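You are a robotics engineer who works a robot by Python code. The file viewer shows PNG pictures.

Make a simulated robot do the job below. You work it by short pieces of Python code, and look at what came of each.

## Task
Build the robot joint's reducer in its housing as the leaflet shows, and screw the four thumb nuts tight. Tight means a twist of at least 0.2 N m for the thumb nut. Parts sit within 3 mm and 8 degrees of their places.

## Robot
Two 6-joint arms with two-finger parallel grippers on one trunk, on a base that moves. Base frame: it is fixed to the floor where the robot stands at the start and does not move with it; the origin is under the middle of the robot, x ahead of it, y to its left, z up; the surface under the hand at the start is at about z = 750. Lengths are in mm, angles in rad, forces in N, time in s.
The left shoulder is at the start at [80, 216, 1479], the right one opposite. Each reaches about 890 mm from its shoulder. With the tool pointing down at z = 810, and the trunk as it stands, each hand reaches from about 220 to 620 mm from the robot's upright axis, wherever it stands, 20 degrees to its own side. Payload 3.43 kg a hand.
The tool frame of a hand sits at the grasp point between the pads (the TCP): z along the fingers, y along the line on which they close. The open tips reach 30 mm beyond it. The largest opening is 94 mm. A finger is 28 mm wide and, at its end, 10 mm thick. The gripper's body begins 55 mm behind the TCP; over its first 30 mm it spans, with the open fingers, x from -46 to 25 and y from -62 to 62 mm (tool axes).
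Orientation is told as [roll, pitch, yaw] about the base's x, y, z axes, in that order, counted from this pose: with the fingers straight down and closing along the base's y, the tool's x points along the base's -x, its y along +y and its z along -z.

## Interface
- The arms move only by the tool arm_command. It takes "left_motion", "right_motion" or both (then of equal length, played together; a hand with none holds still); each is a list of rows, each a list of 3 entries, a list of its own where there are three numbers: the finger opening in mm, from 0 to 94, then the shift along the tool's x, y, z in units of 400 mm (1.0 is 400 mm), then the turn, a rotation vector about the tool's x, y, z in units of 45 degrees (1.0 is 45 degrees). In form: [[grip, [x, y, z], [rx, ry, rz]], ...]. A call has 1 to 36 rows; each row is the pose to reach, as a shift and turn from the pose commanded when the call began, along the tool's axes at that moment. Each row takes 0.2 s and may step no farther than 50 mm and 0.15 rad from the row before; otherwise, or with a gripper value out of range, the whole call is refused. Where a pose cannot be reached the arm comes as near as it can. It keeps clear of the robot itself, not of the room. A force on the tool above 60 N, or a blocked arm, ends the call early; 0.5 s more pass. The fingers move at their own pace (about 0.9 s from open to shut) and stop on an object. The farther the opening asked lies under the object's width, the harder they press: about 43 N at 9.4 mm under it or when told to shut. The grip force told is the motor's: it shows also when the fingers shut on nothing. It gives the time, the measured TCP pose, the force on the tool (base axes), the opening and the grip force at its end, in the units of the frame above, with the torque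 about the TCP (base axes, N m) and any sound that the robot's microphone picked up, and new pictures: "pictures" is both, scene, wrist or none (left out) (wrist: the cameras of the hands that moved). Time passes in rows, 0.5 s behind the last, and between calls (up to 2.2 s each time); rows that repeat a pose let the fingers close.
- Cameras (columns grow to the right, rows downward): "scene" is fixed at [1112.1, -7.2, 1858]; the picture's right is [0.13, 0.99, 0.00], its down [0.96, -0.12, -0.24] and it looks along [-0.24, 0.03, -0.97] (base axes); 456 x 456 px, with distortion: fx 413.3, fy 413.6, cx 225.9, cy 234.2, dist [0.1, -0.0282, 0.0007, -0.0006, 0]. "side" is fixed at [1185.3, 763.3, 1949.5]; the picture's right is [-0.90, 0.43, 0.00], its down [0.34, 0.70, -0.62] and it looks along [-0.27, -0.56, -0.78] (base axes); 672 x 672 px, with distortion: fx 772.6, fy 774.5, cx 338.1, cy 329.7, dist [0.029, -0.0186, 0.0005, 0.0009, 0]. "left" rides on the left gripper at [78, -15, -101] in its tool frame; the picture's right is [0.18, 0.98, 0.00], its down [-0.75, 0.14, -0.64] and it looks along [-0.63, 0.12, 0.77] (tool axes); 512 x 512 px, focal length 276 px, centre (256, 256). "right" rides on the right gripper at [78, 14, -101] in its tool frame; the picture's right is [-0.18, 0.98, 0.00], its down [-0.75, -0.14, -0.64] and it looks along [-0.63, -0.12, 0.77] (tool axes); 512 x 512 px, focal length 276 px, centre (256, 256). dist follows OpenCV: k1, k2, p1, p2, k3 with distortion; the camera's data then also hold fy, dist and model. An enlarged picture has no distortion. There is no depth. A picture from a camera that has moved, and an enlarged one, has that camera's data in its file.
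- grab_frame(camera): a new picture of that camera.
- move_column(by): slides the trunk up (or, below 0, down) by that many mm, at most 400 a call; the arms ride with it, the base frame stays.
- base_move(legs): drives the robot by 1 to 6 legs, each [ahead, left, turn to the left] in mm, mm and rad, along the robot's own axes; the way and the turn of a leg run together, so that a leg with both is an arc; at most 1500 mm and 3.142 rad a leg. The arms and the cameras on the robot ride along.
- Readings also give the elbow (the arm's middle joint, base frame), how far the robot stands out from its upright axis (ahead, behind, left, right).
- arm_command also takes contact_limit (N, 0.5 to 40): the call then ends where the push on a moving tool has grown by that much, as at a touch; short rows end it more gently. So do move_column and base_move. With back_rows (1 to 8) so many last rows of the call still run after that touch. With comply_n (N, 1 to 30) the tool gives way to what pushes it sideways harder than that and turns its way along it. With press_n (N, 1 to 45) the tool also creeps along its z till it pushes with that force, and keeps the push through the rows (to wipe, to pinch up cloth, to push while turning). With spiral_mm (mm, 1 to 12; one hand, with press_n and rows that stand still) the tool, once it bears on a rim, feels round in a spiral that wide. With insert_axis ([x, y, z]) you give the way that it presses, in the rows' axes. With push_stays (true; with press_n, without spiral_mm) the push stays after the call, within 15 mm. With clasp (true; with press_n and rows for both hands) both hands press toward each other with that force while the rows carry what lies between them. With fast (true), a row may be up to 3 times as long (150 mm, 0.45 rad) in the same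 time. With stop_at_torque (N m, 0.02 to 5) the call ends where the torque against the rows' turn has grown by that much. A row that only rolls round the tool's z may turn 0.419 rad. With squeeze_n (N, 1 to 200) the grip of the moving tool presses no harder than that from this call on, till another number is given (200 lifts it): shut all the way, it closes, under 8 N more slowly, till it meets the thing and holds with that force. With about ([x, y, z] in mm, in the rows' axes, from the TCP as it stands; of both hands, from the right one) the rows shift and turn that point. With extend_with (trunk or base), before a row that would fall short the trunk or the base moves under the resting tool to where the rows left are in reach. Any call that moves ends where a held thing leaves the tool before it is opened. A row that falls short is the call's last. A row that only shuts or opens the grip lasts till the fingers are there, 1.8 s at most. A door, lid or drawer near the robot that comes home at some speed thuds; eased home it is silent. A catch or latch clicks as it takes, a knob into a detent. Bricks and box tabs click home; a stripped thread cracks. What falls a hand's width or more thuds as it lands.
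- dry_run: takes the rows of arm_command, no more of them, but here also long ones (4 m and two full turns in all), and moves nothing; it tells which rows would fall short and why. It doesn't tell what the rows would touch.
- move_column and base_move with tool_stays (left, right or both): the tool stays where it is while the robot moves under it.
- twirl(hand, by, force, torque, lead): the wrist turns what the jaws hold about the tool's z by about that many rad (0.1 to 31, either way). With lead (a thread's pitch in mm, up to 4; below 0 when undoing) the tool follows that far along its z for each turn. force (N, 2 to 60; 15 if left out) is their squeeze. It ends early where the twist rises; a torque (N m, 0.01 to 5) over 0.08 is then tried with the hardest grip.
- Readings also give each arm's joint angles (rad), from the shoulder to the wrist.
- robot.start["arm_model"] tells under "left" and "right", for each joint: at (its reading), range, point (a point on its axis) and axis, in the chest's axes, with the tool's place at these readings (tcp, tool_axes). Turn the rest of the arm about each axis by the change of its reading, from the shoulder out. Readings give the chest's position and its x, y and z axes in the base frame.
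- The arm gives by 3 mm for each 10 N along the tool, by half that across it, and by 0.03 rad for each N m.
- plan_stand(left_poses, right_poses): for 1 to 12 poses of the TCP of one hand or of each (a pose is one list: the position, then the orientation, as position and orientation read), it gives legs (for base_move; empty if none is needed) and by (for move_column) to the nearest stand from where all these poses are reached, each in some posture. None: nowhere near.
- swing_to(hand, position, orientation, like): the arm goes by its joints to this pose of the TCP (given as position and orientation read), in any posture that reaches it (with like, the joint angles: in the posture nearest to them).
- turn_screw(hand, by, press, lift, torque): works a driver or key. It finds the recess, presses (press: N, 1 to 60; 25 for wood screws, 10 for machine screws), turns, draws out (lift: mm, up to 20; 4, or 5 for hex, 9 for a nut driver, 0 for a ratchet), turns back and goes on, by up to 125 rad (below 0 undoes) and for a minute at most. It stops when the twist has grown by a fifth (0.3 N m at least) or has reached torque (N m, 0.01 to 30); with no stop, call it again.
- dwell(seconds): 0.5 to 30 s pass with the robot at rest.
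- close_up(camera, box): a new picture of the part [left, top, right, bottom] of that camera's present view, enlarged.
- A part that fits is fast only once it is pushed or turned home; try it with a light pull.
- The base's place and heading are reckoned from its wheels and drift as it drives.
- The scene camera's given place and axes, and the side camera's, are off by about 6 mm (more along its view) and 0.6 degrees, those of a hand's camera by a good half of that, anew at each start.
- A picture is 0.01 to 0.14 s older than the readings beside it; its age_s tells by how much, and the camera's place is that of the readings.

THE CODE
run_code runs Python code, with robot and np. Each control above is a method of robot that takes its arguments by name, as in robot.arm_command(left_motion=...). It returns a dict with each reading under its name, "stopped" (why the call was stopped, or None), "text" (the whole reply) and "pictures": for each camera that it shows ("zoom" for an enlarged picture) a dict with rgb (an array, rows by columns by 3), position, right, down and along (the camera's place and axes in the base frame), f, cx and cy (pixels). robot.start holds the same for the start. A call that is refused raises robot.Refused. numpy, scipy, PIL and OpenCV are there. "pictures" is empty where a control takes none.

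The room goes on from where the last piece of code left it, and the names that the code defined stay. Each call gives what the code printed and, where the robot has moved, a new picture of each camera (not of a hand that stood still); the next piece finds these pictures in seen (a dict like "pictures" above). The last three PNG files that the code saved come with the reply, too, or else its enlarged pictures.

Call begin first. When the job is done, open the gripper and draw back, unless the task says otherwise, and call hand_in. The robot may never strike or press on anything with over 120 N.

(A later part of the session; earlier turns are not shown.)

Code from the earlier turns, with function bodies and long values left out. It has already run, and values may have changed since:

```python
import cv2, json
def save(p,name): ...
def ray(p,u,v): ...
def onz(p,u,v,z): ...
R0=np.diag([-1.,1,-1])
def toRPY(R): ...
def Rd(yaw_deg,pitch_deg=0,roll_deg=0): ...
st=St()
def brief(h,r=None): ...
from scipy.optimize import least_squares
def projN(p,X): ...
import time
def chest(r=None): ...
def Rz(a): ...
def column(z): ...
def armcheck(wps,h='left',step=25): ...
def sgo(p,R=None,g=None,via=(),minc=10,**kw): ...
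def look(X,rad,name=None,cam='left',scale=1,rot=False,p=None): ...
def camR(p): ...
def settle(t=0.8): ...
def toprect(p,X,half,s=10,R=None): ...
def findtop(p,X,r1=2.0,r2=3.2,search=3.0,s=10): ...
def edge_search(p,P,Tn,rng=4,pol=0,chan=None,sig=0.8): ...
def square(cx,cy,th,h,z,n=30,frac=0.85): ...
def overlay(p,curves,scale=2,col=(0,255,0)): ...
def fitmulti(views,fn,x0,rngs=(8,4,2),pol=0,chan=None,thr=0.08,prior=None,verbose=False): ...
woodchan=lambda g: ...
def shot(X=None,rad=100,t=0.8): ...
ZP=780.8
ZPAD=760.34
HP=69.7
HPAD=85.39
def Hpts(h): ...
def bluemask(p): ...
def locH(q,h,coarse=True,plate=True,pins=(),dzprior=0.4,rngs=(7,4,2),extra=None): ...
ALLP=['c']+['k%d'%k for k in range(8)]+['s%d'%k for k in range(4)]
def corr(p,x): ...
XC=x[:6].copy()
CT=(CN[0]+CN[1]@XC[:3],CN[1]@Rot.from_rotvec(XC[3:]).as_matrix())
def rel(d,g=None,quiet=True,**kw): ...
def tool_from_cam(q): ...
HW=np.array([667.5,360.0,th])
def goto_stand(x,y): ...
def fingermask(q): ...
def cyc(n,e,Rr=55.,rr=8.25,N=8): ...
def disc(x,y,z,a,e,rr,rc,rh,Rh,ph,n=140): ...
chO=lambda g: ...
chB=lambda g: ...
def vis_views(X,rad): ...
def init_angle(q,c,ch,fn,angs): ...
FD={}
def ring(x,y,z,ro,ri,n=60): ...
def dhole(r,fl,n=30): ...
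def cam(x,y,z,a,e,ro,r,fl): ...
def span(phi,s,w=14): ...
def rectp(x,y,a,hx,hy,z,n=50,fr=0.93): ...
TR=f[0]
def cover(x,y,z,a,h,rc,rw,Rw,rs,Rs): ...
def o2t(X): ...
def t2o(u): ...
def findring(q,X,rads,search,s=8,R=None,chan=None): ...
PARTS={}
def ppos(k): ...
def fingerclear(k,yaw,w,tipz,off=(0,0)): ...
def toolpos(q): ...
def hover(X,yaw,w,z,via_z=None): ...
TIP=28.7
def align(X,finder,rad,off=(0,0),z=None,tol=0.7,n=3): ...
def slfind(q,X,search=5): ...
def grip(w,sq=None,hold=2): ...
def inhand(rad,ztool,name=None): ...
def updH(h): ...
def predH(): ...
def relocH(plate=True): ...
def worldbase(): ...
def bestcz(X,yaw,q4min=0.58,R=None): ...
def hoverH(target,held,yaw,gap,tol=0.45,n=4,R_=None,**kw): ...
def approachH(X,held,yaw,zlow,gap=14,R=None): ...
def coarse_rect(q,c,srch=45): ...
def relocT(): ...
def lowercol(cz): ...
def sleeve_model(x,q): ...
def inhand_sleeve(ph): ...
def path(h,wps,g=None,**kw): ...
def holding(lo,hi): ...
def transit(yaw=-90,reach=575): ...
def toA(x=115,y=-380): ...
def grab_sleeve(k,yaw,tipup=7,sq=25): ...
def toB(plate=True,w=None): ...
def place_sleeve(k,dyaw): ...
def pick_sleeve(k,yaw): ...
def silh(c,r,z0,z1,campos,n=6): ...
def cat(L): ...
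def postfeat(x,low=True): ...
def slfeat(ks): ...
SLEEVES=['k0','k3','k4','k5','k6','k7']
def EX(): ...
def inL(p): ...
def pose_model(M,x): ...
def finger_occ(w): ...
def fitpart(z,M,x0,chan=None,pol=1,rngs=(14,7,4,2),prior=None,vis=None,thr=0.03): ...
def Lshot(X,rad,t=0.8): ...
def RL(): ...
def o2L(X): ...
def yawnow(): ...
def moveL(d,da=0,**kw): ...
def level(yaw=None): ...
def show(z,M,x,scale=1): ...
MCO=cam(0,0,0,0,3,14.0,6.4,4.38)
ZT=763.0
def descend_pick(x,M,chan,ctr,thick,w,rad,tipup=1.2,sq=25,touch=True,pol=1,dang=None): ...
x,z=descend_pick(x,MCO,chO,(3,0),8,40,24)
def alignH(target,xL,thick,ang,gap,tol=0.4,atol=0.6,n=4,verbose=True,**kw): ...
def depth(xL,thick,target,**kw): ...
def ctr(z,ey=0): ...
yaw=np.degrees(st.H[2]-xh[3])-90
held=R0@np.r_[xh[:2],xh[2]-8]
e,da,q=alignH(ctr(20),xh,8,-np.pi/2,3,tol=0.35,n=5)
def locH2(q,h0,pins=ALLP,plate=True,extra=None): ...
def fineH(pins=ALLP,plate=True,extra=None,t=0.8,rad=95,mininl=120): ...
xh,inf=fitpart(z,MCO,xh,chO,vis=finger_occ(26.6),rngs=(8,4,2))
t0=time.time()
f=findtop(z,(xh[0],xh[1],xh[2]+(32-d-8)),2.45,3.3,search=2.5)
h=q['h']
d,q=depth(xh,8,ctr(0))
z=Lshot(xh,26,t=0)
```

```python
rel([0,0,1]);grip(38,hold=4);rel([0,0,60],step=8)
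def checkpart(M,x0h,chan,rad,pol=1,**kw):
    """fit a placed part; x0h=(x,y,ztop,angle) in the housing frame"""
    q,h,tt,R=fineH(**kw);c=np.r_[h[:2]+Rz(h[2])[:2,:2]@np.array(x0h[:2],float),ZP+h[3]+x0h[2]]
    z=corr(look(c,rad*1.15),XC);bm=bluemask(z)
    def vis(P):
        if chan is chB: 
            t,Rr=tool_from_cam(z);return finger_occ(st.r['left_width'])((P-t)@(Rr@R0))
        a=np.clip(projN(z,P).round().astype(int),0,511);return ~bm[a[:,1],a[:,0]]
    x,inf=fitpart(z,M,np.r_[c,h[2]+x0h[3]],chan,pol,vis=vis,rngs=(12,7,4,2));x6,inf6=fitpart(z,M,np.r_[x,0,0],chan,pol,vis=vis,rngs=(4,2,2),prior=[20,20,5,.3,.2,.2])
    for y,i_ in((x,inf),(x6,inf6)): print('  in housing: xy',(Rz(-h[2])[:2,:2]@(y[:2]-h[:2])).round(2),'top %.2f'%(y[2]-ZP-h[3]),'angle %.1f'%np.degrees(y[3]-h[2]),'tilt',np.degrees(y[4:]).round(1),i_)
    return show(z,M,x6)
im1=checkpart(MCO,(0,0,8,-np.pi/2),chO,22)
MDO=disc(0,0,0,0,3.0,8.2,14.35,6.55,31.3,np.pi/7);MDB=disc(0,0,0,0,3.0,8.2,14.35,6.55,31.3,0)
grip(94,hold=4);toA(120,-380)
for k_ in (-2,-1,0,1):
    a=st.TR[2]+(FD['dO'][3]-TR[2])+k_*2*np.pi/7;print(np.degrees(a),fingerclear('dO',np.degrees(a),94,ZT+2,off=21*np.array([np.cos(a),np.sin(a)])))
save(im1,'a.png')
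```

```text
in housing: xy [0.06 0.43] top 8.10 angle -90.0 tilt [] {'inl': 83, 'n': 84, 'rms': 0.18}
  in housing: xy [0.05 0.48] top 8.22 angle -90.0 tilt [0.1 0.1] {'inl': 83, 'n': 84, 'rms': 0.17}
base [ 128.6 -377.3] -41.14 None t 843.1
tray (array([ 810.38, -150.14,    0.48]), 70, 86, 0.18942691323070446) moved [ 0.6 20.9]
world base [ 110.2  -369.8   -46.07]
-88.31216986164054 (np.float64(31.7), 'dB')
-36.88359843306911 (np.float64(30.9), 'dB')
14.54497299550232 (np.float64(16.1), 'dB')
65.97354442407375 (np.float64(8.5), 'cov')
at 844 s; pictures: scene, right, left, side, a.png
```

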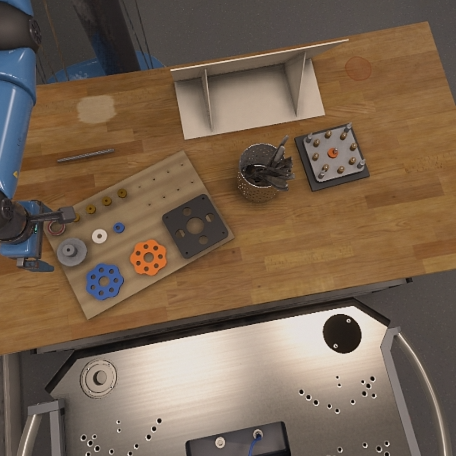

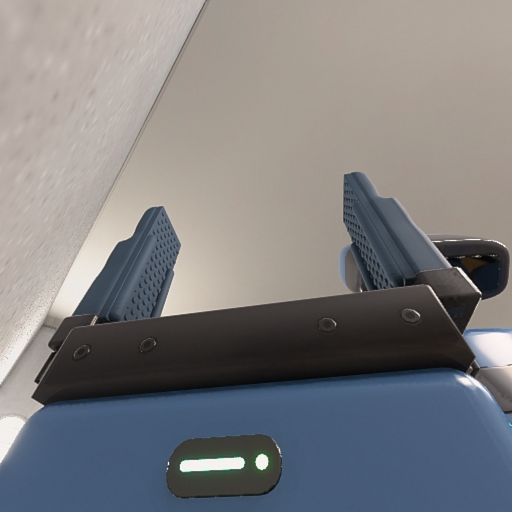

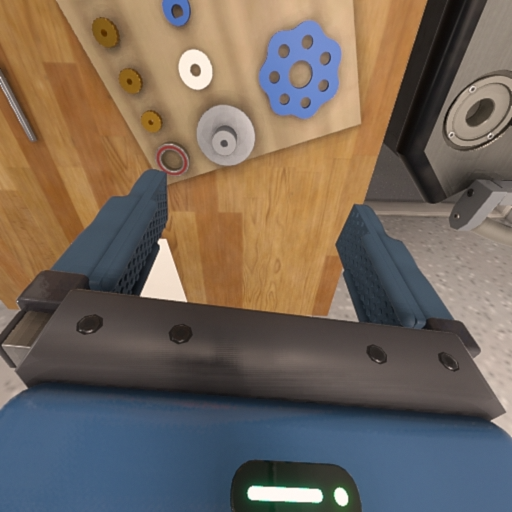

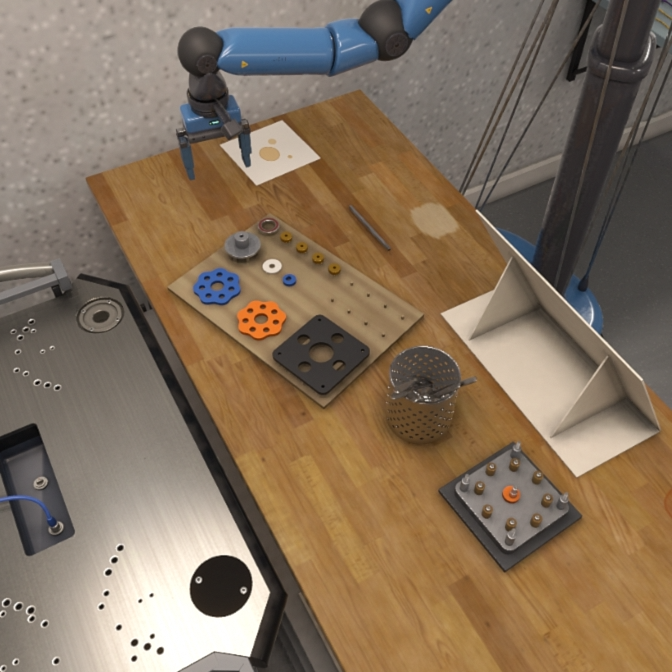

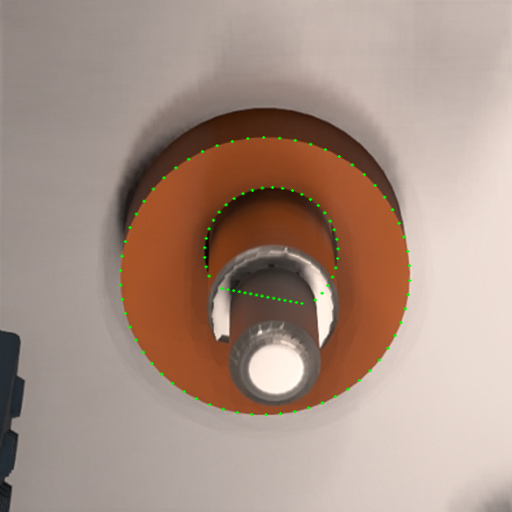

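```python
def lowercol(cz,X=None,R=None):
    while True:
        c0=chest()[0][2];room=st.cmd['left'][0][2]-872
        if c0-cz<=room: column(cz);return
        column(c0-room)
        p=st.cmd['left'][0];up=min(c0-room-cz+2,70)
        tp=np.array([p[0],p[1],p[2]+up]) if X is None else np.array([X[0],X[1],p[2]+up])
        sgo(tp,R,quiet=True)
a=st.TR[2]+(FD['dO'][3]-TR[2])-2*np.pi/7;yaw=np.degrees(a);C0=ppos('dO');X=C0+22*np.array([np.cos(a),np.sin(a),0])
cz=bestcz([X[0],X[1],785],yaw,0.6);print(cz)
lowercol(cz,X,Rd(yaw))
hover(X,yaw,94,ZT+8+TIP+22,875);settle()
XL=o2L(C0);z=Lshot(XL,56,t=0)
C,sc=findring(z,XL,[(14.35,1)],8,chan=chO);print(C,sc)
x,inf=fitpart(z,MDO,[*C,0],chO,vis=finger_occ(94));print(x,np.degrees(x[3]),inf);save(show(z,MDO,x),'a.png')
```

```text
1305
left t=851 p=[ 904.1 -135.3  826.5] rpy=[ -0.06   0.06 -37.01] F=[ 0.4  0.1 -0.4] T=[ 0.    0.01 -0.01] w=93.6 g=0.1 stop=None err=6.5
[-18.98   3.72 -55.32] 0.8487923741340637
[-19.75   3.41 -53.     0.  ] 0.17797199297727087 {'inl': 270, 'n': 271, 'rms': 0.23}
at 852 s; pictures: scene, right, left, side, a.png
```

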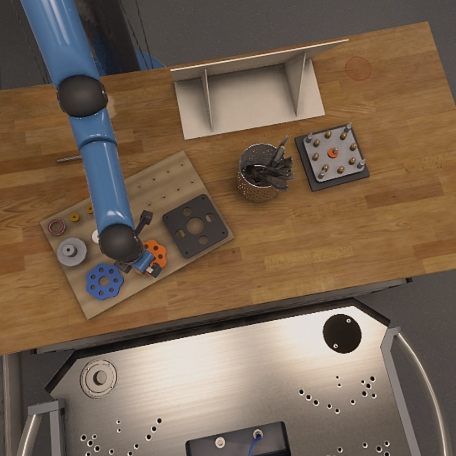

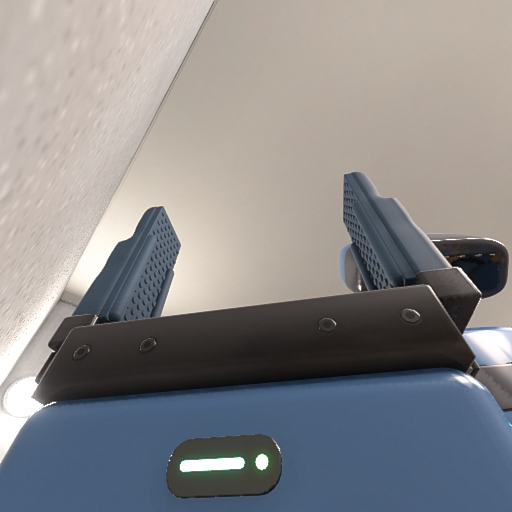

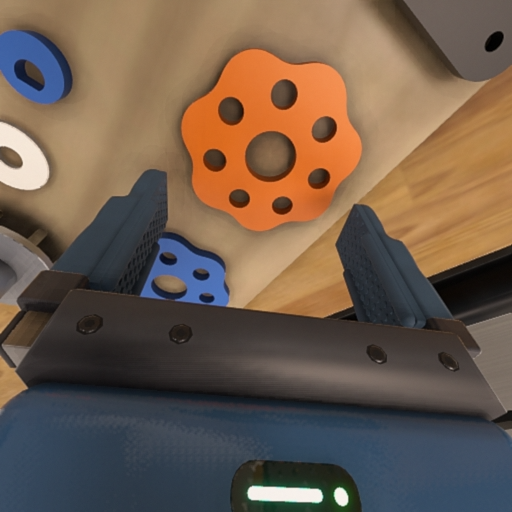

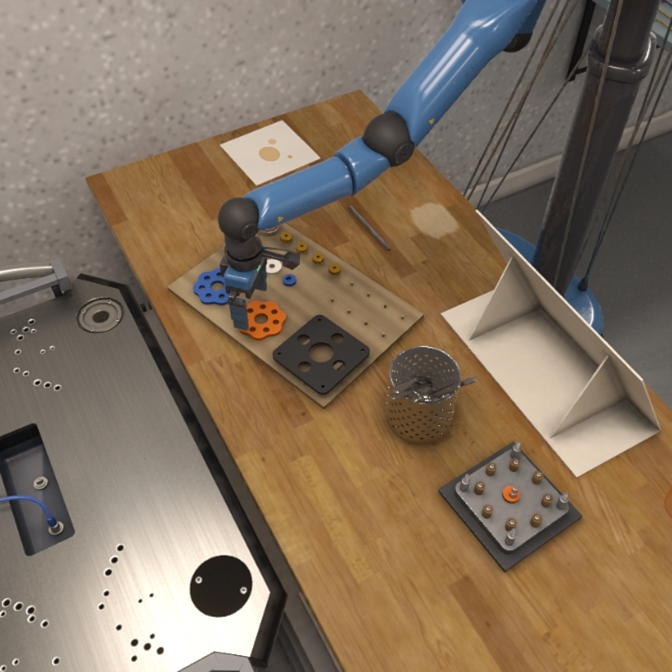

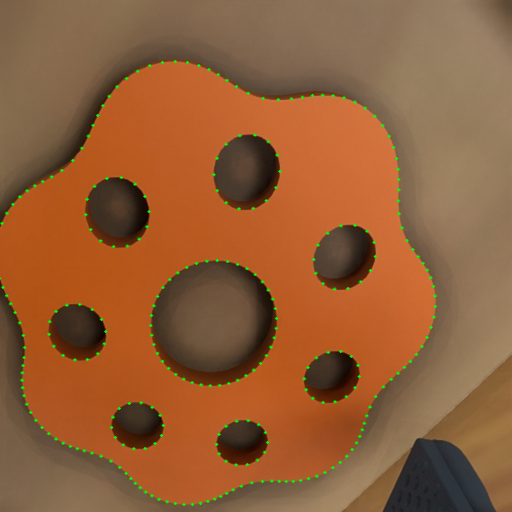

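```python
TIP=28.2
x,z=descend_pick(x,MDO,chO,(23.5,0),8,94,60,tipup=2.8,sq=38,touch=False)
settle(2);z=Lshot(x,60);x6,inf=fitpart(z,MDO,np.r_[x,0,0],chO,rngs=(8,4,2),vis=finger_occ(85),prior=[20,20,3,.3,.2,.2]);print(x6[:3],np.degrees(x6[3:]),inf)
save(show(z,MDO,x6,1.5),'a.png')
```

```text
left t=852 p=[ 907.9 -134.8  822.9] rpy=[ -0.06   0.06 -37.01] F=[0.5 0.  0.7] T=[-0.01  0.01 -0.02] w=93.6 g=0.1 stop=None err=4.9
 low [-23.48  -2.35 -22.9    0.  ] {'inl': 278, 'n': 278, 'rms': 0.23}
left t=856 p=[ 909.7 -135.7  795. ] rpy=[ -0.06   0.06 -37.01] F=[-0.9 -0.7 -2.4] T=[ 0.03 -0.03  0.02] w=93.6 g=0.0 stop=None err=4.3
 low [-23.29  -0.38 -23.15   0.  ] {'inl': 277, 'n': 278, 'rms': 0.24}
left t=859 p=[ 910.  -135.7  795.5] rpy=[ -0.06   0.06 -37.01] F=[-0.1 -0.4  0.8] T=[ 0.05  0.   -0.03] w=83.4 g=34.3 stop=None err=4.8
  left t=859 p=[ 910.  -135.7  795.5] rpy=[ -0.06   0.06 -37.01] F=[-0.1 -0.4  0.8] T=[ 0.05  0.   -0.03] w=83.4 g=34.3 stop=None
 in hand [-23.64   0.44 -23.84   0.01] 0.3 {'inl': 252, 'n': 261, 'rms': 0.25} w 83.4
 with tilt [-23.62   0.42 -23.8 ] [0.34 0.1  0.2 ] {'inl': 251, 'n': 261, 'rms': 0.21}
[-23.63   0.42 -23.83] [0.33 0.1  0.18] {'inl': 260, 'n': 270, 'rms': 0.22}
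at 864 s; pictures: scene, left, side, a.png
```

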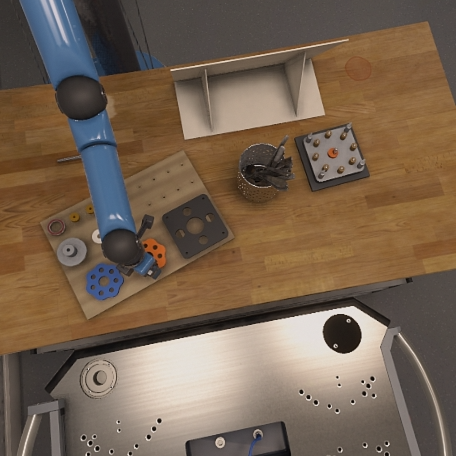

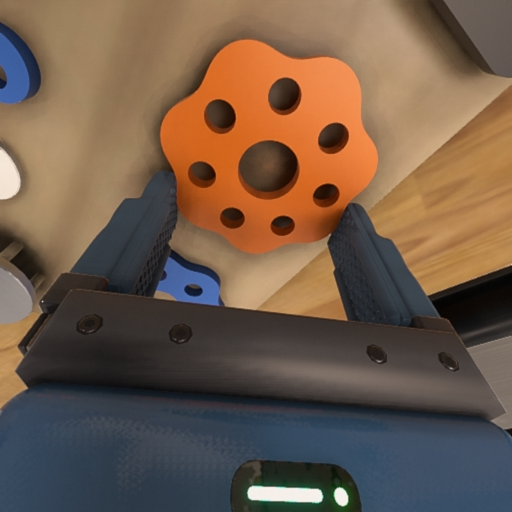

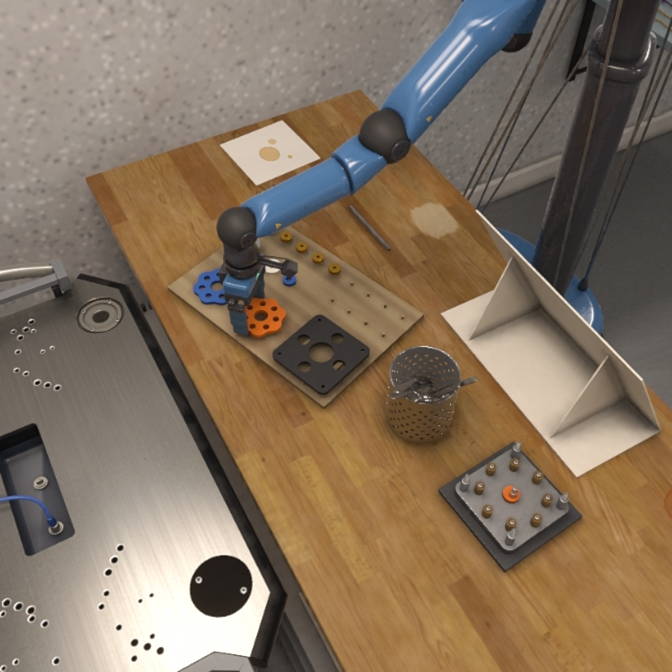

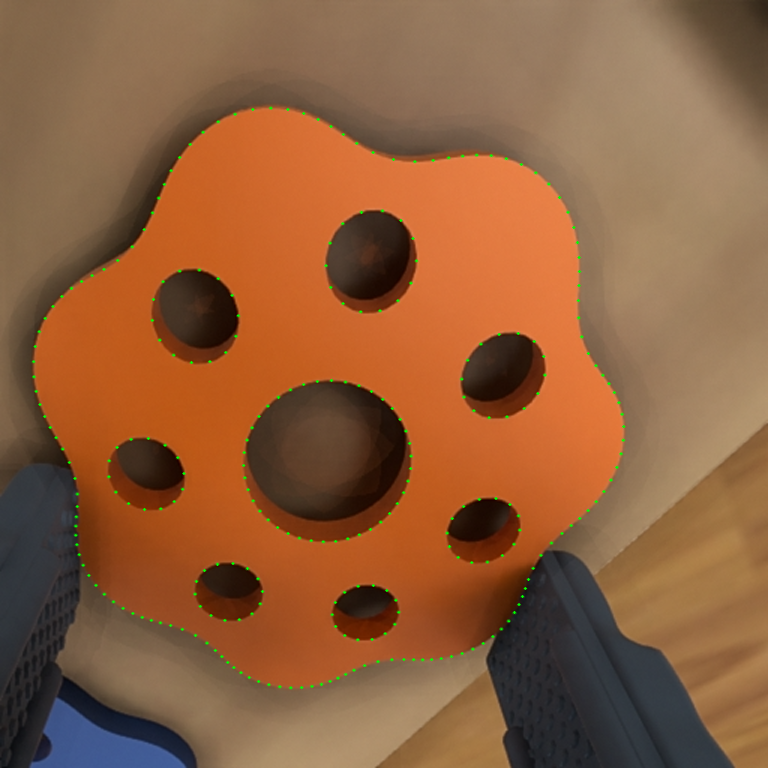

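```python
_bluemask=bluemask
st.heldP=None
def heldmask(q):
    m=np.zeros((512,512),np.uint8)
    if st.heldP is not None:
        t,R=tool_from_cam(q);a=projN(q,st.heldP@(R@R0).T+t)
        cv2.fillConvexPoly(m,cv2.convexHull(np.clip(a,-3000,3000).astype(np.int32)),1);m=cv2.dilate(m,np.ones((9,9),np.uint8))
    return m>0
def bodymask(q):
    m=np.zeros((512,512),np.uint8);p=inL(dict(f=276.2,cx=256.,cy=256.));t,R=tool_from_cam(q)
    P=np.array([onz(p,u,v,-10) if False else p['position']+ray(p,u,v)[1]*100 for u,v in [(0,340),(70,286),(440,325),(512,400),(512,512),(0,512)]])
    cv2.fillPoly(m,[np.clip(projN(q,P@(R@R0).T+t),-3000,3000).astype(np.int32)],1);return m>0
def bluemask(q): return _bluemask(q)|heldmask(q)|bodymask(q)
def coarse_pad(q,h,srch=35):
    s_=2;q2=dict(q);im0=q['rgb'].copy();im0[bluemask(q)]=(0,0,255);q2['rgb']=im0
    im,ok=toprect(q2,(h[0],h[1],ZPAD),HPAD+8+srch,s_,Rz(h[2]))
    w0=woodchan(im.astype(np.float32));w=np.clip((w0-0.2)/0.1,-1,1);w[(w0<-0.08)|~ok]=0
    n=int((HPAD+8)*s_);yy,xx=np.mgrid[-n:n+1,-n:n+1]/s_;d=np.maximum(abs(xx),abs(yy))
    T=np.where(d>HPAD,1.,np.where(d>HPAD-8,-1.,0)).astype(np.float32)
    c=cv2.matchTemplate(w.astype(np.float32),T,cv2.TM_CCORR);j,i=np.unravel_index(c.argmax(),c.shape);o=(c.shape[0]-1)/2
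    return np.r_[np.array(h[:2])+Rz(h[2])[:2,:2]@[(i-o)/s_,(j-o)/s_],h[2]]
def setheld(M,x,thick):
    P=pose_model(M,x)[0];st.heldP=np.vstack([P,P-[0,0,thick]])
xh=x6[:4].copy();setheld(MDO,xh,8);PARTS['dO']['gone']=True
def fakecam(p,R):
    C=R@CT[1];return dict(position=np.array(p)+R@CT[0],right=C[:,0],down=C[:,1],along=C[:,2],f=276.2,cx=255.5,cy=255.5)
def padvis(tcp,yaw):
    q=fakecam(tcp,Rd(yaw));a=projN(q,square(*HW,HPAD,ZPAD,20,1)[0]);m=heldmask(q)|(fingermask(q)>0)
    ok=(a.min(1)>8)&(a.max(1)<504);a=np.clip(a,0,511).astype(int);return round(float((ok&~m[a[:,1],a[:,0]]).mean()),2)
for y in (-150,-130,-110,-90,-70,-50,-30,0): print(y,padvis((790,426,1062),y),padvis((790,560,1062),y))
```

```text
-150 0.0 0.34
-130 0.15 0.56
-110 0.26 0.36
-90 0.44 0.34
-70 0.47 0.47
-50 0.35 0.62
-30 0.23 0.51
0 0.23 0.31
at 864 s; pictures: none, as the robot has not moved
```

```python
def relocH(plate=True,mininl=70):
    h0=predH();q=shot((h0[0],h0[1],770),160,t=0.6)
    h,inf=locH(q,h0,plate=plate,dzprior=0.6,rngs=(9,5,3,2))
    print('H',h,np.degrees(h[2]).round(2),inf,'moved',(h[:2]-h0[:2]).round(1))
    st.lastq=overlay(q,[square(h[0],h[1],h[2],HPAD,ZPAD)[0]],1)
    if inf['inl']<mininl or np.linalg.norm(h[:2]-h0[:2])>33 or abs(h[2]-h0[2])>0.03: save(st.lastq,'a.png');raise RuntimeError('housing not found')
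    updH(h);return q,h
def toB(plate=True,w=None,yaw=-90):
    transit(yaw)
    if w: holding(*w)
    for y in (330,465):
        r=goto_stand(5,y)
        if r['stopped']: raise RuntimeError(r['stopped'])
        q,h=relocH(plate)
    print('world base',worldbase())
    if w: holding(*w)
    return q,h
rel([0,0,25],step=8);toB(w=(82,86),yaw=-60);save(st.lastq,'a.png')
z=Lshot(xh,60);x6,inf=fitpart(z,MDO,np.r_[xh,0,0],chO,rngs=(8,4,2),vis=finger_occ(85),prior=[20,20,3,.3,.2,.2]);print(x6[:3],np.degrees(x6[3:]),inf)
```

```text
left t=866 p=[ 907.5 -136.9  885.4] rpy=[ -0.06   0.06 -37.01] F=[-0.4 -0.4 -0.6] T=[-0.03 -0.02 -0.02] w=83.4 g=34.1 stop=None err=4.2
base [-52.3 305.1] -39.48 None t 877.6
H [614.89 390.67   0.23   0.41] 13.46 {'inl': 141, 'n': 145, 'rms': 0.23, 'pins': 0} moved [-6.2 -6.9]
base [-60.3 431.6] -38.85 None t 880.3
H [613.47 390.41   0.23   0.16] 13.41 {'inl': 178, 'n': 180, 'rms': 0.15, 'pins': 0} moved [-1.4 -0.3]
world base [  0.56 464.77 -44.29]
[-23.64   0.44 -23.96] [ 0.31  0.18 -0.01] {'inl': 248, 'n': 261, 'rms': 0.21}
at 882 s; pictures: scene, right, left, side, a.png
```

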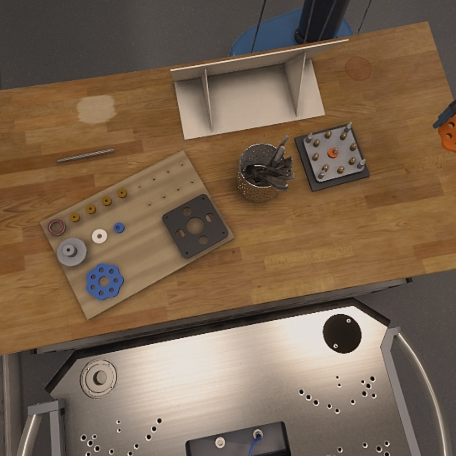

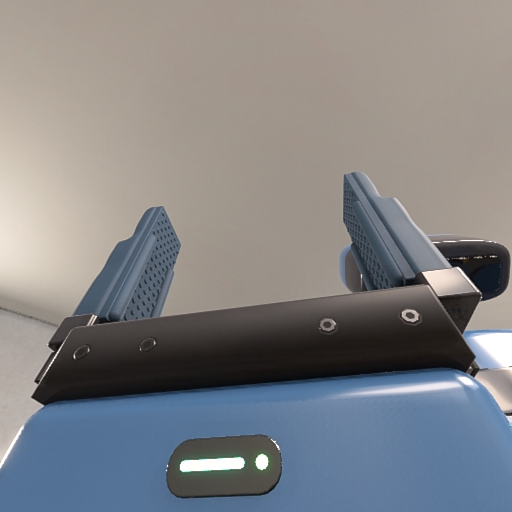

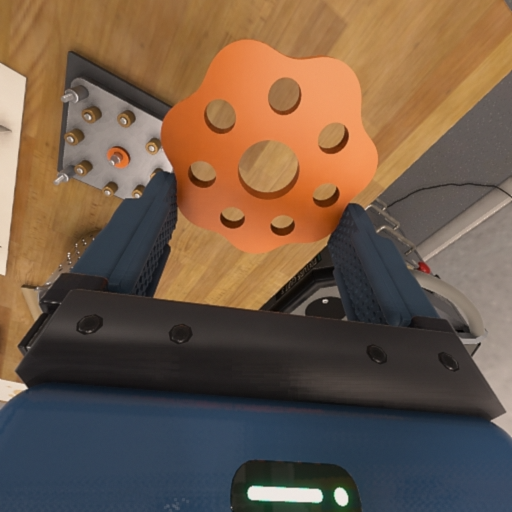

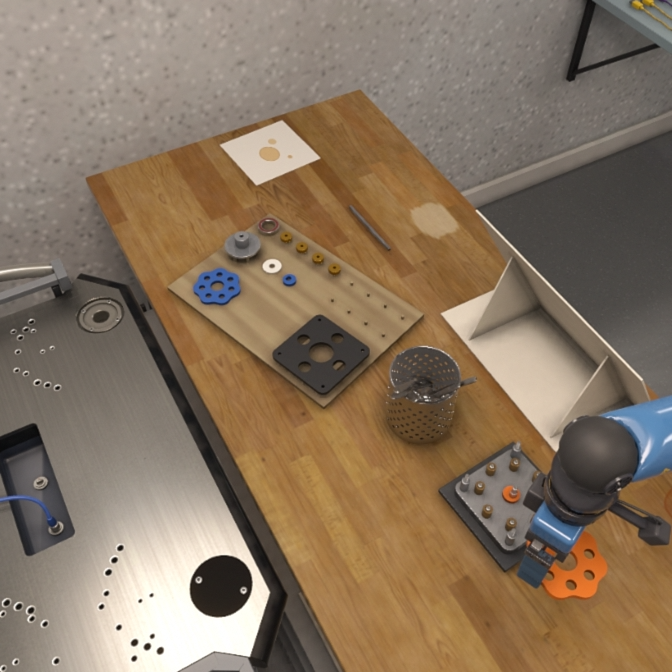

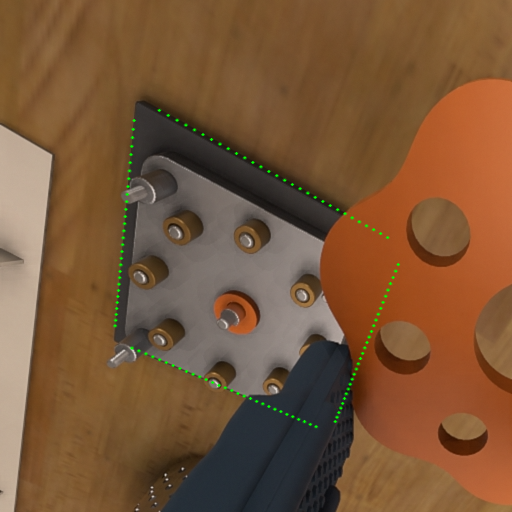

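```python
xh=x6[:4].copy()
yaw=np.degrees(st.H[2]-xh[3])+90;held=R0@np.r_[xh[:2],xh[2]-8]
p=st.cmd['left'][0];sgo((st.H[0]+70,st.H[1]+120,1030),Rd(yaw),via=[((p[0]-20,p[1]-20,1045),Rd(20))],quiet=True,astep=0.12)
approachH(ctr(22,-2.8)(st.H),held,yaw,815,gap=30);print(armcheck([(st.cmd['left'][0]-[0,0,40],None)]))
e,da,q=alignH(ctr(22,-2.8),xh,8,np.pi/2,14,tol=1.0,n=2,mininl=80)
h=q['h'];save(overlay(q,[square(h[0],h[1],h[2],HP,ZP+h[3])[0],square(h[0],h[1],h[2],HPAD,ZPAD+h[3])[0],postfeat(h)[0],slfeat(SLEEVES)(h)[0]],2),'a.png')
```

```text
(np.float64(2.023124603638633e-12), array([162,  80,  64, 126, 116,  73, 117, 168]), 362, np.float64(0.6904962872939435))
  e [  1.76  -2.05 -14.19] da 0.20 tilt [0.14 0.01] {'inl': 145, 'n': 167, 'rms': 0.31, 'pins': 2}
  e [-0.15  0.33  0.07] da 0.18 tilt [0.06 0.08] {'inl': 177, 'n': 208, 'rms': 0.28, 'pins': 2}
at 893 s; pictures: scene, right, left, side, a.png
```

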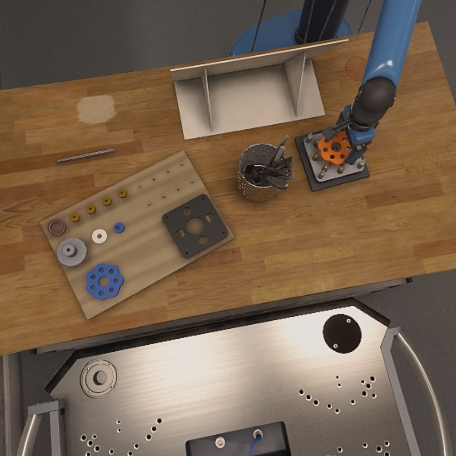

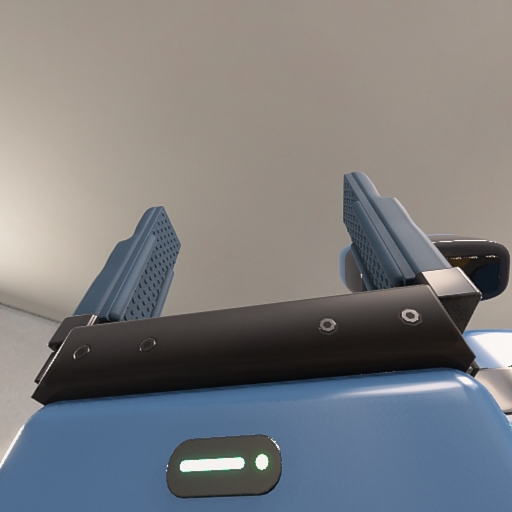

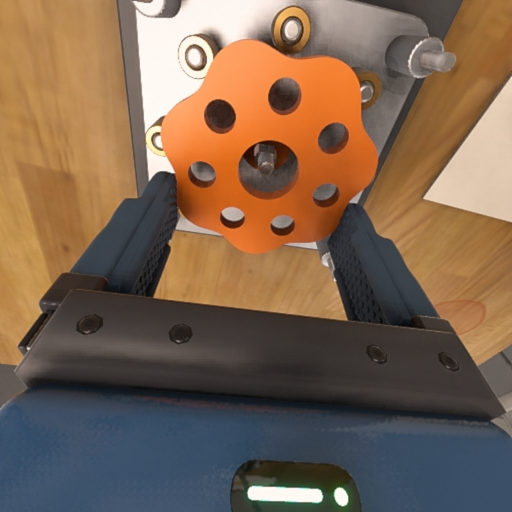

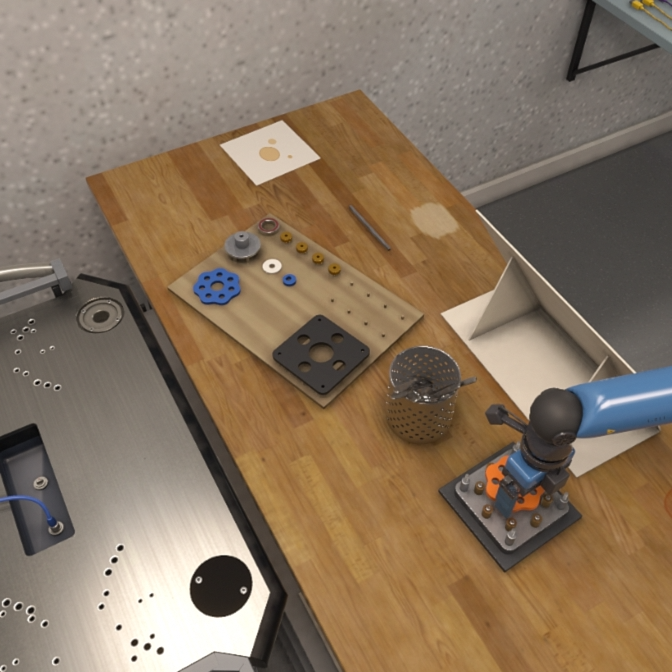

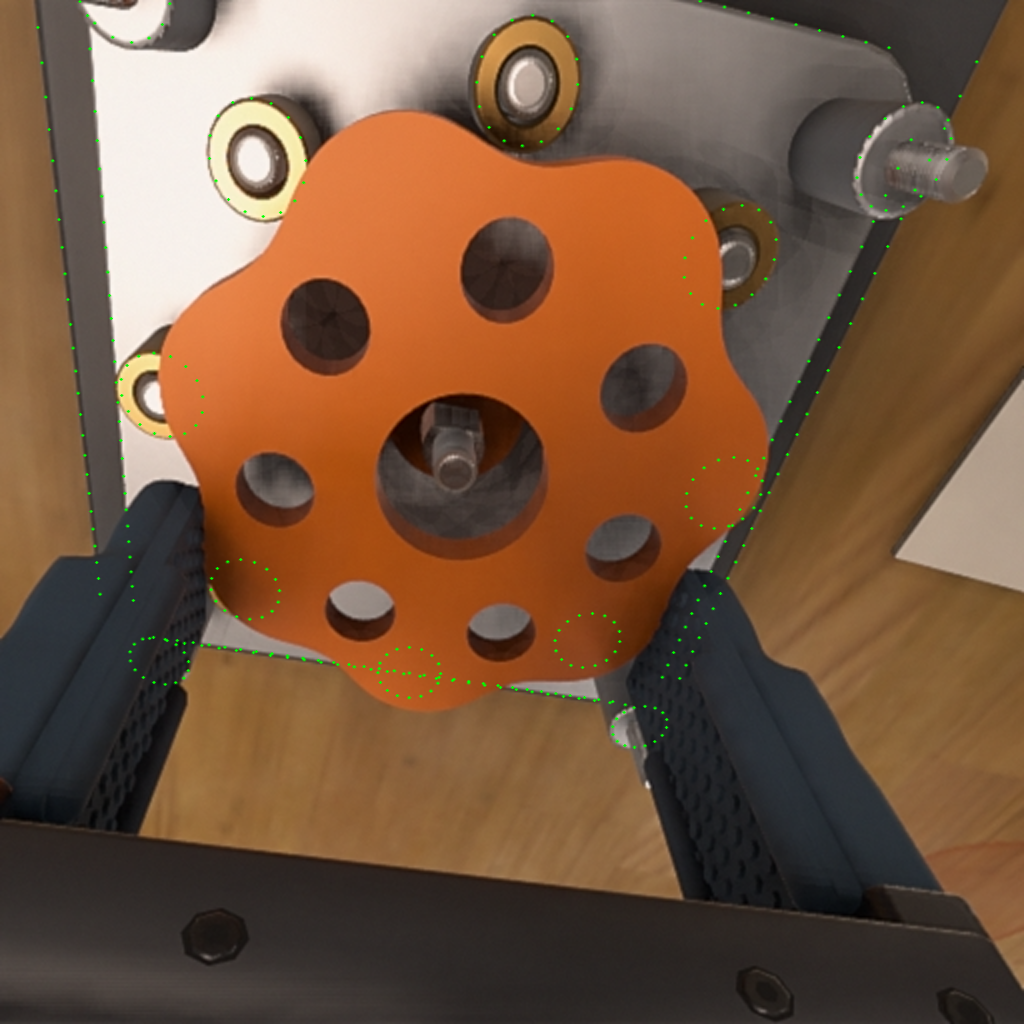

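```python
def held6(M,x,chan,w,rad=60):
    z=Lshot(x,rad,t=0);x6,inf=fitpart(z,M,np.r_[x[:4],0,0],chan,rngs=(12,6,3,2),vis=finger_occ(w),prior=[20,20,5,.3,.2,.2]);print('  held',x6[:3],np.degrees(x6[3:]),inf);return x6,z
e,da,q=alignH(ctr(22,-2.9),xh,8,np.pi/2,0.5,tol=0.35,atol=0.3,n=6,mininl=80)
r=rel([e[0]*.5,e[1]*.5,e[2]-5.2],step=0.6,contact_limit=3,quiet=False)
d,q=depth(xh,8,ctr(0,-2.9),mininl=80);x6,z=held6(MDO,xh,chO,85);save(z,'a.png')
```

```text
e [ -0.12   0.21 -13.49] da 0.18 tilt [0.06 0.08] {'inl': 177, 'n': 209, 'rms': 0.28, 'pins': 2}
  e [ 0.19  0.62 -0.53] da 0.11 tilt [0.1  0.04] {'inl': 237, 'n': 271, 'rms': 0.36, 'pins': 3}
  e [-0.09 -0.3   0.06] da 0.14 tilt [ 0.17 -0.02] {'inl': 230, 'n': 262, 'rms': 0.37, 'pins': 3}
left t=900 p=[609.9 407.4 831.2] rpy=[  0.17   0.34 103.13] F=[-0.4  0.1  2.9] T=[-0.17 -0.1   0.07] w=83.4 g=34.8 stop=None err=2.1
  underside above plate 18.3 xy off [-0.43 -0.3 ] F [-0.3, -0.3, 2.0]
  held [-23.62   0.45 -23.76] [0.28 0.11 0.66] {'inl': 262, 'n': 266, 'rms': 0.24}
at 901 s; pictures: scene, left, side, a.png
```

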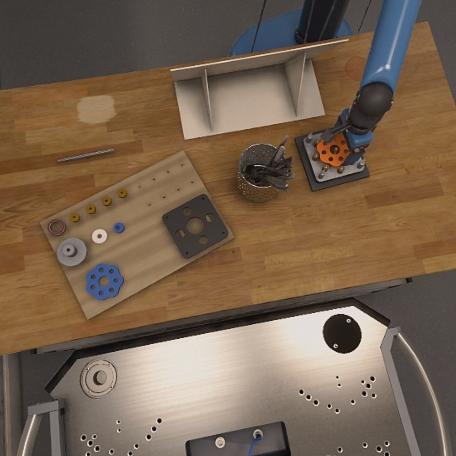

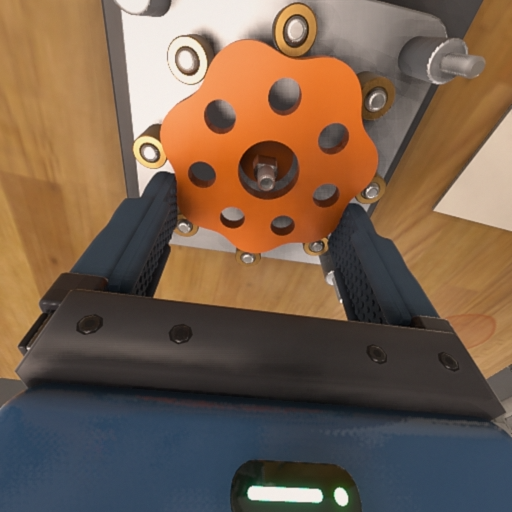

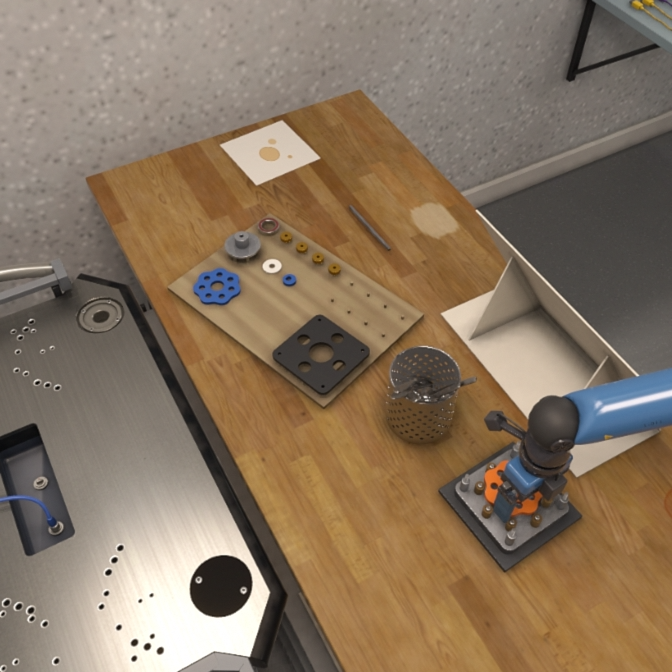

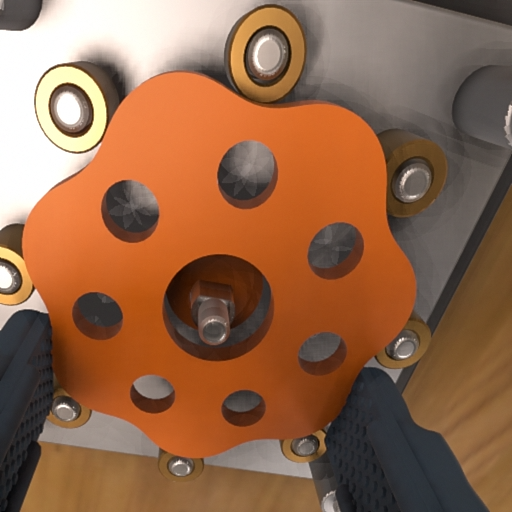

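```python
moveL([0.6,0,0],hold=1);settle(1);print(brief('left'))
d,q=depth(xh,8,ctr(0,-2.8),mininl=80,t=0);x6,z=held6(MDO,xh,chO,85)
r=rel([0,0,-2],step=0.5,contact_limit=3,quiet=False);settle(1);print(brief('left'))
d,q=depth(xh,8,ctr(0,-2.8),mininl=80,t=0);x6,z=held6(MDO,xh,chO,85);save(z,'a.png')
```

```text
left t=902 p=[610.3 410.2 831.4] rpy=[ -0.06  -0.17 103.25] F=[-0.1 -0.2 -0.6] T=[-0.02  0.02 -0.02] w=83.5 g=34.4 stop=None
  underside above plate 17.6 xy off [-0.37  0.62] F [-0.1, -0.2, -0.6]
  held [-23.59   0.45 -23.66] [0.27 0.13 1.01] {'inl': 265, 'n': 268, 'rms': 0.25}
left t=904 p=[609.9 408.3 830.3] rpy=[  0.    -0.17 103.25] F=[1.1 0.1 1. ] T=[0.05 0.06 0.01] w=83.5 g=34.0 stop=stopped in row 4 (left hand): the force on the tool changed by as much as was asked; the commanded pose now lies on the row's line, as far along as the tool got err=0.0
left t=905 p=[609.  408.7 829.4] rpy=[  0.    -0.17 103.25] F=[ 0.  -1.3  0.7] T=[0.03 0.03 0.01] w=83.5 g=34.6 stop=None
  underside above plate 16.1 xy off [-0.88  0.39] F [0.0, -1.3, 0.7]
  held [-23.59   0.46 -23.68] [0.28 0.16 1.  ] {'inl': 260, 'n': 266, 'rms': 0.24}
at 905 s; pictures: scene, side, a.png
```

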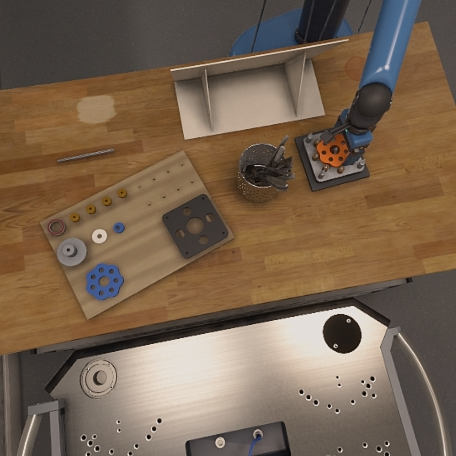

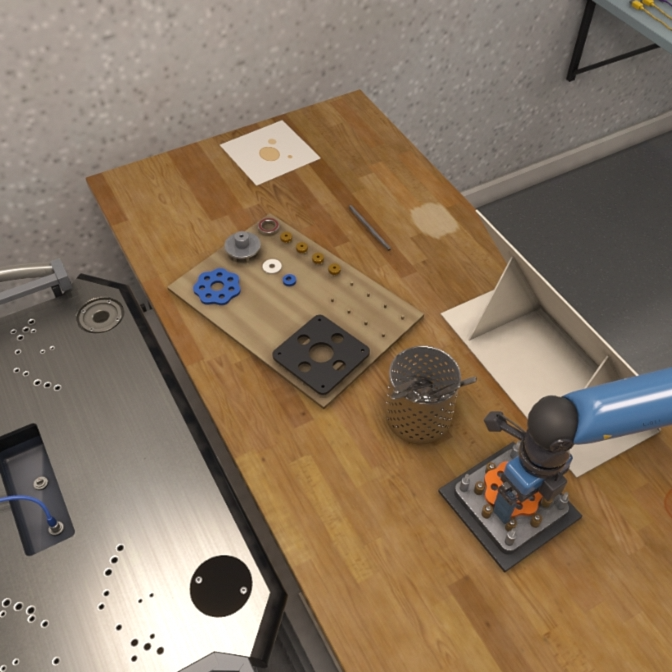

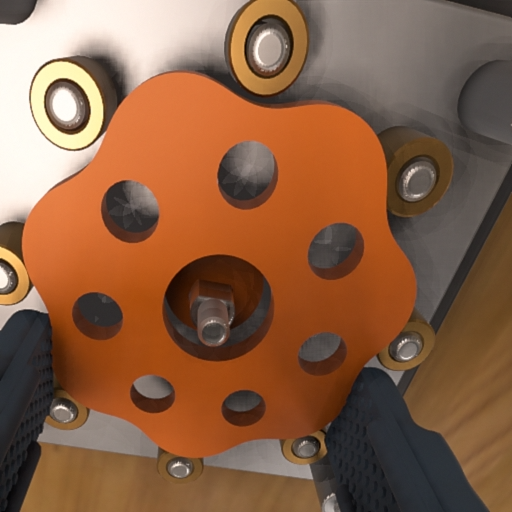

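```python
r=grip(90,hold=6);print(brief('left'));st.heldP=None
rel([0,0,50],step=6)
moveL([-15,0,10]);
im=checkpart(MDO,(0,-2.8,8,np.pi/2),chO,56);save(im,'a.png')
```

```text
left t=907 p=[609.1 408.6 829.4] rpy=[  0.    -0.17 103.25] F=[ 0.5 -1.5  0.7] T=[0.04 0.01 0.03] w=89.7 g=0.1 stop=None
  in housing: xy [ 0.28 -2.31] top 6.93 angle 90.4 tilt [] {'inl': 235, 'n': 264, 'rms': 0.22}
  in housing: xy [ 0.29 -2.3 ] top 6.95 angle 90.4 tilt [-0.1  0.1] {'inl': 235, 'n': 264, 'rms': 0.21}
at 911 s; pictures: scene, left, side, a.png
```

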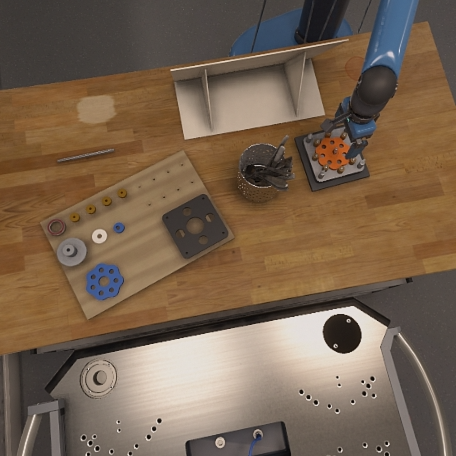

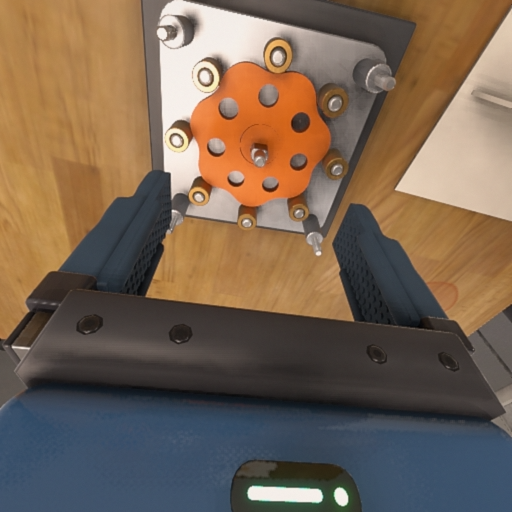

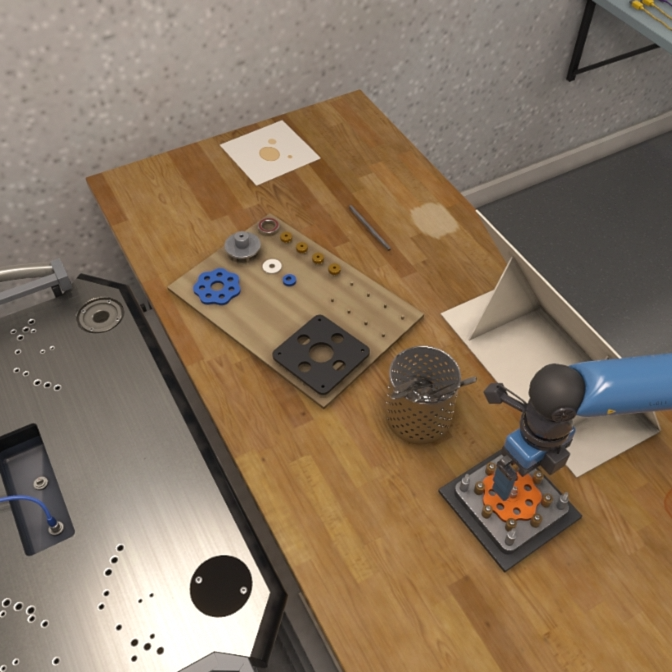

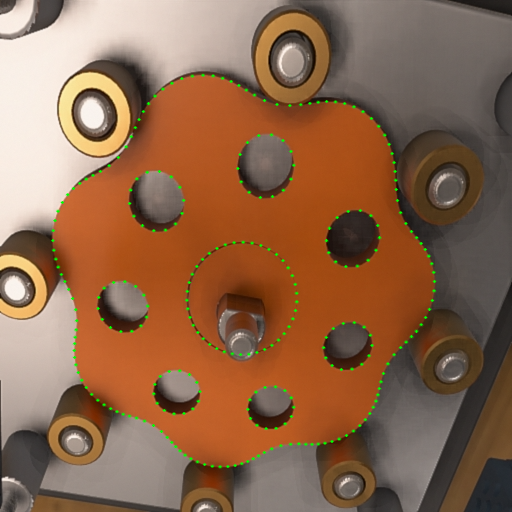

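```python
def leaveB(yaw=-30):
    p=st.cmd['left'][0];sgo((st.H[0]+30,st.H[1]+70,max(p[2],900)),Rd(yaw),via=[((p[0],p[1],max(p[2],890)),None),((st.H[0]+30,st.H[1]+70,max(p[2],900)),Rd((np.degrees(yawnow())+yaw)/2))],quiet=True)
leaveB();toA(115,-360)
X=ppos('wash');print([(y,fingerclear('wash',y,52,ZT)) for y in (-80,-62,-45,-20,0,25)])
yaw=-62
lowercol(min(1400,bestcz([X[0],X[1],785],yaw,0.8)),X,Rd(yaw))
hover(X,yaw,52,ZT+3+TIP+22,885);settle()
XL=o2L(X);z=Lshot(XL,30,t=0)
C,sc=findring(z,XL,[(19.8,-1),(6.6,1)],8);print(C,sc)
print(fitmulti([z],lambda x,q:ring(x[0],x[1],C[2],x[2],x[3]),[C[0],C[1],19.8,6.6],rngs=(6,3,2),pol=1))
MW=ring(0,0,0,19.7,6.7);x,inf=fitpart(z,MW,[*C,0],None,vis=finger_occ(52),prior=[20,20,1,.001]);print(x,inf);save(show(z,MW,x,1.5),'a.png')
```

```text
base [ 111.1 -360.5] -39.82 None t 926.3
tray (array([ 806.84, -136.95,    0.49]), 66, 87, 0.17317272030677774) moved [-0.8 18.7]
world base [  95.19 -358.52  -45.27]
[(-80, (np.float64(17.2), 'hub')), (-62, (np.float64(22.2), 'n1')), (-45, (np.float64(19.8), 'n1')), (-20, (np.float64(9.7), 'camB')), (0, (np.float64(-0.4), 'hub')), (25, (np.float64(-1.7), 'hub'))]
left t=932 p=[ 825.3 -242.2  820.3] rpy=[  0.06   0.   -62.17] F=[-0.3  0.1 -0.1] T=[ 0.02 -0.01 -0.04] w=51.6 g=0.0 stop=None err=6.1
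[ -1.   -3.3 -54.3] 0.7023983597755432
(array([-0.84, -3.31, 20.16,  6.39]), 85, 89, 0.26542521593250507)
[ -2.54  -3.57 -50.76   0.  ] {'inl': 59, 'n': 66, 'rms': 0.31}
at 933 s; pictures: scene, right, left, side, a.png
```

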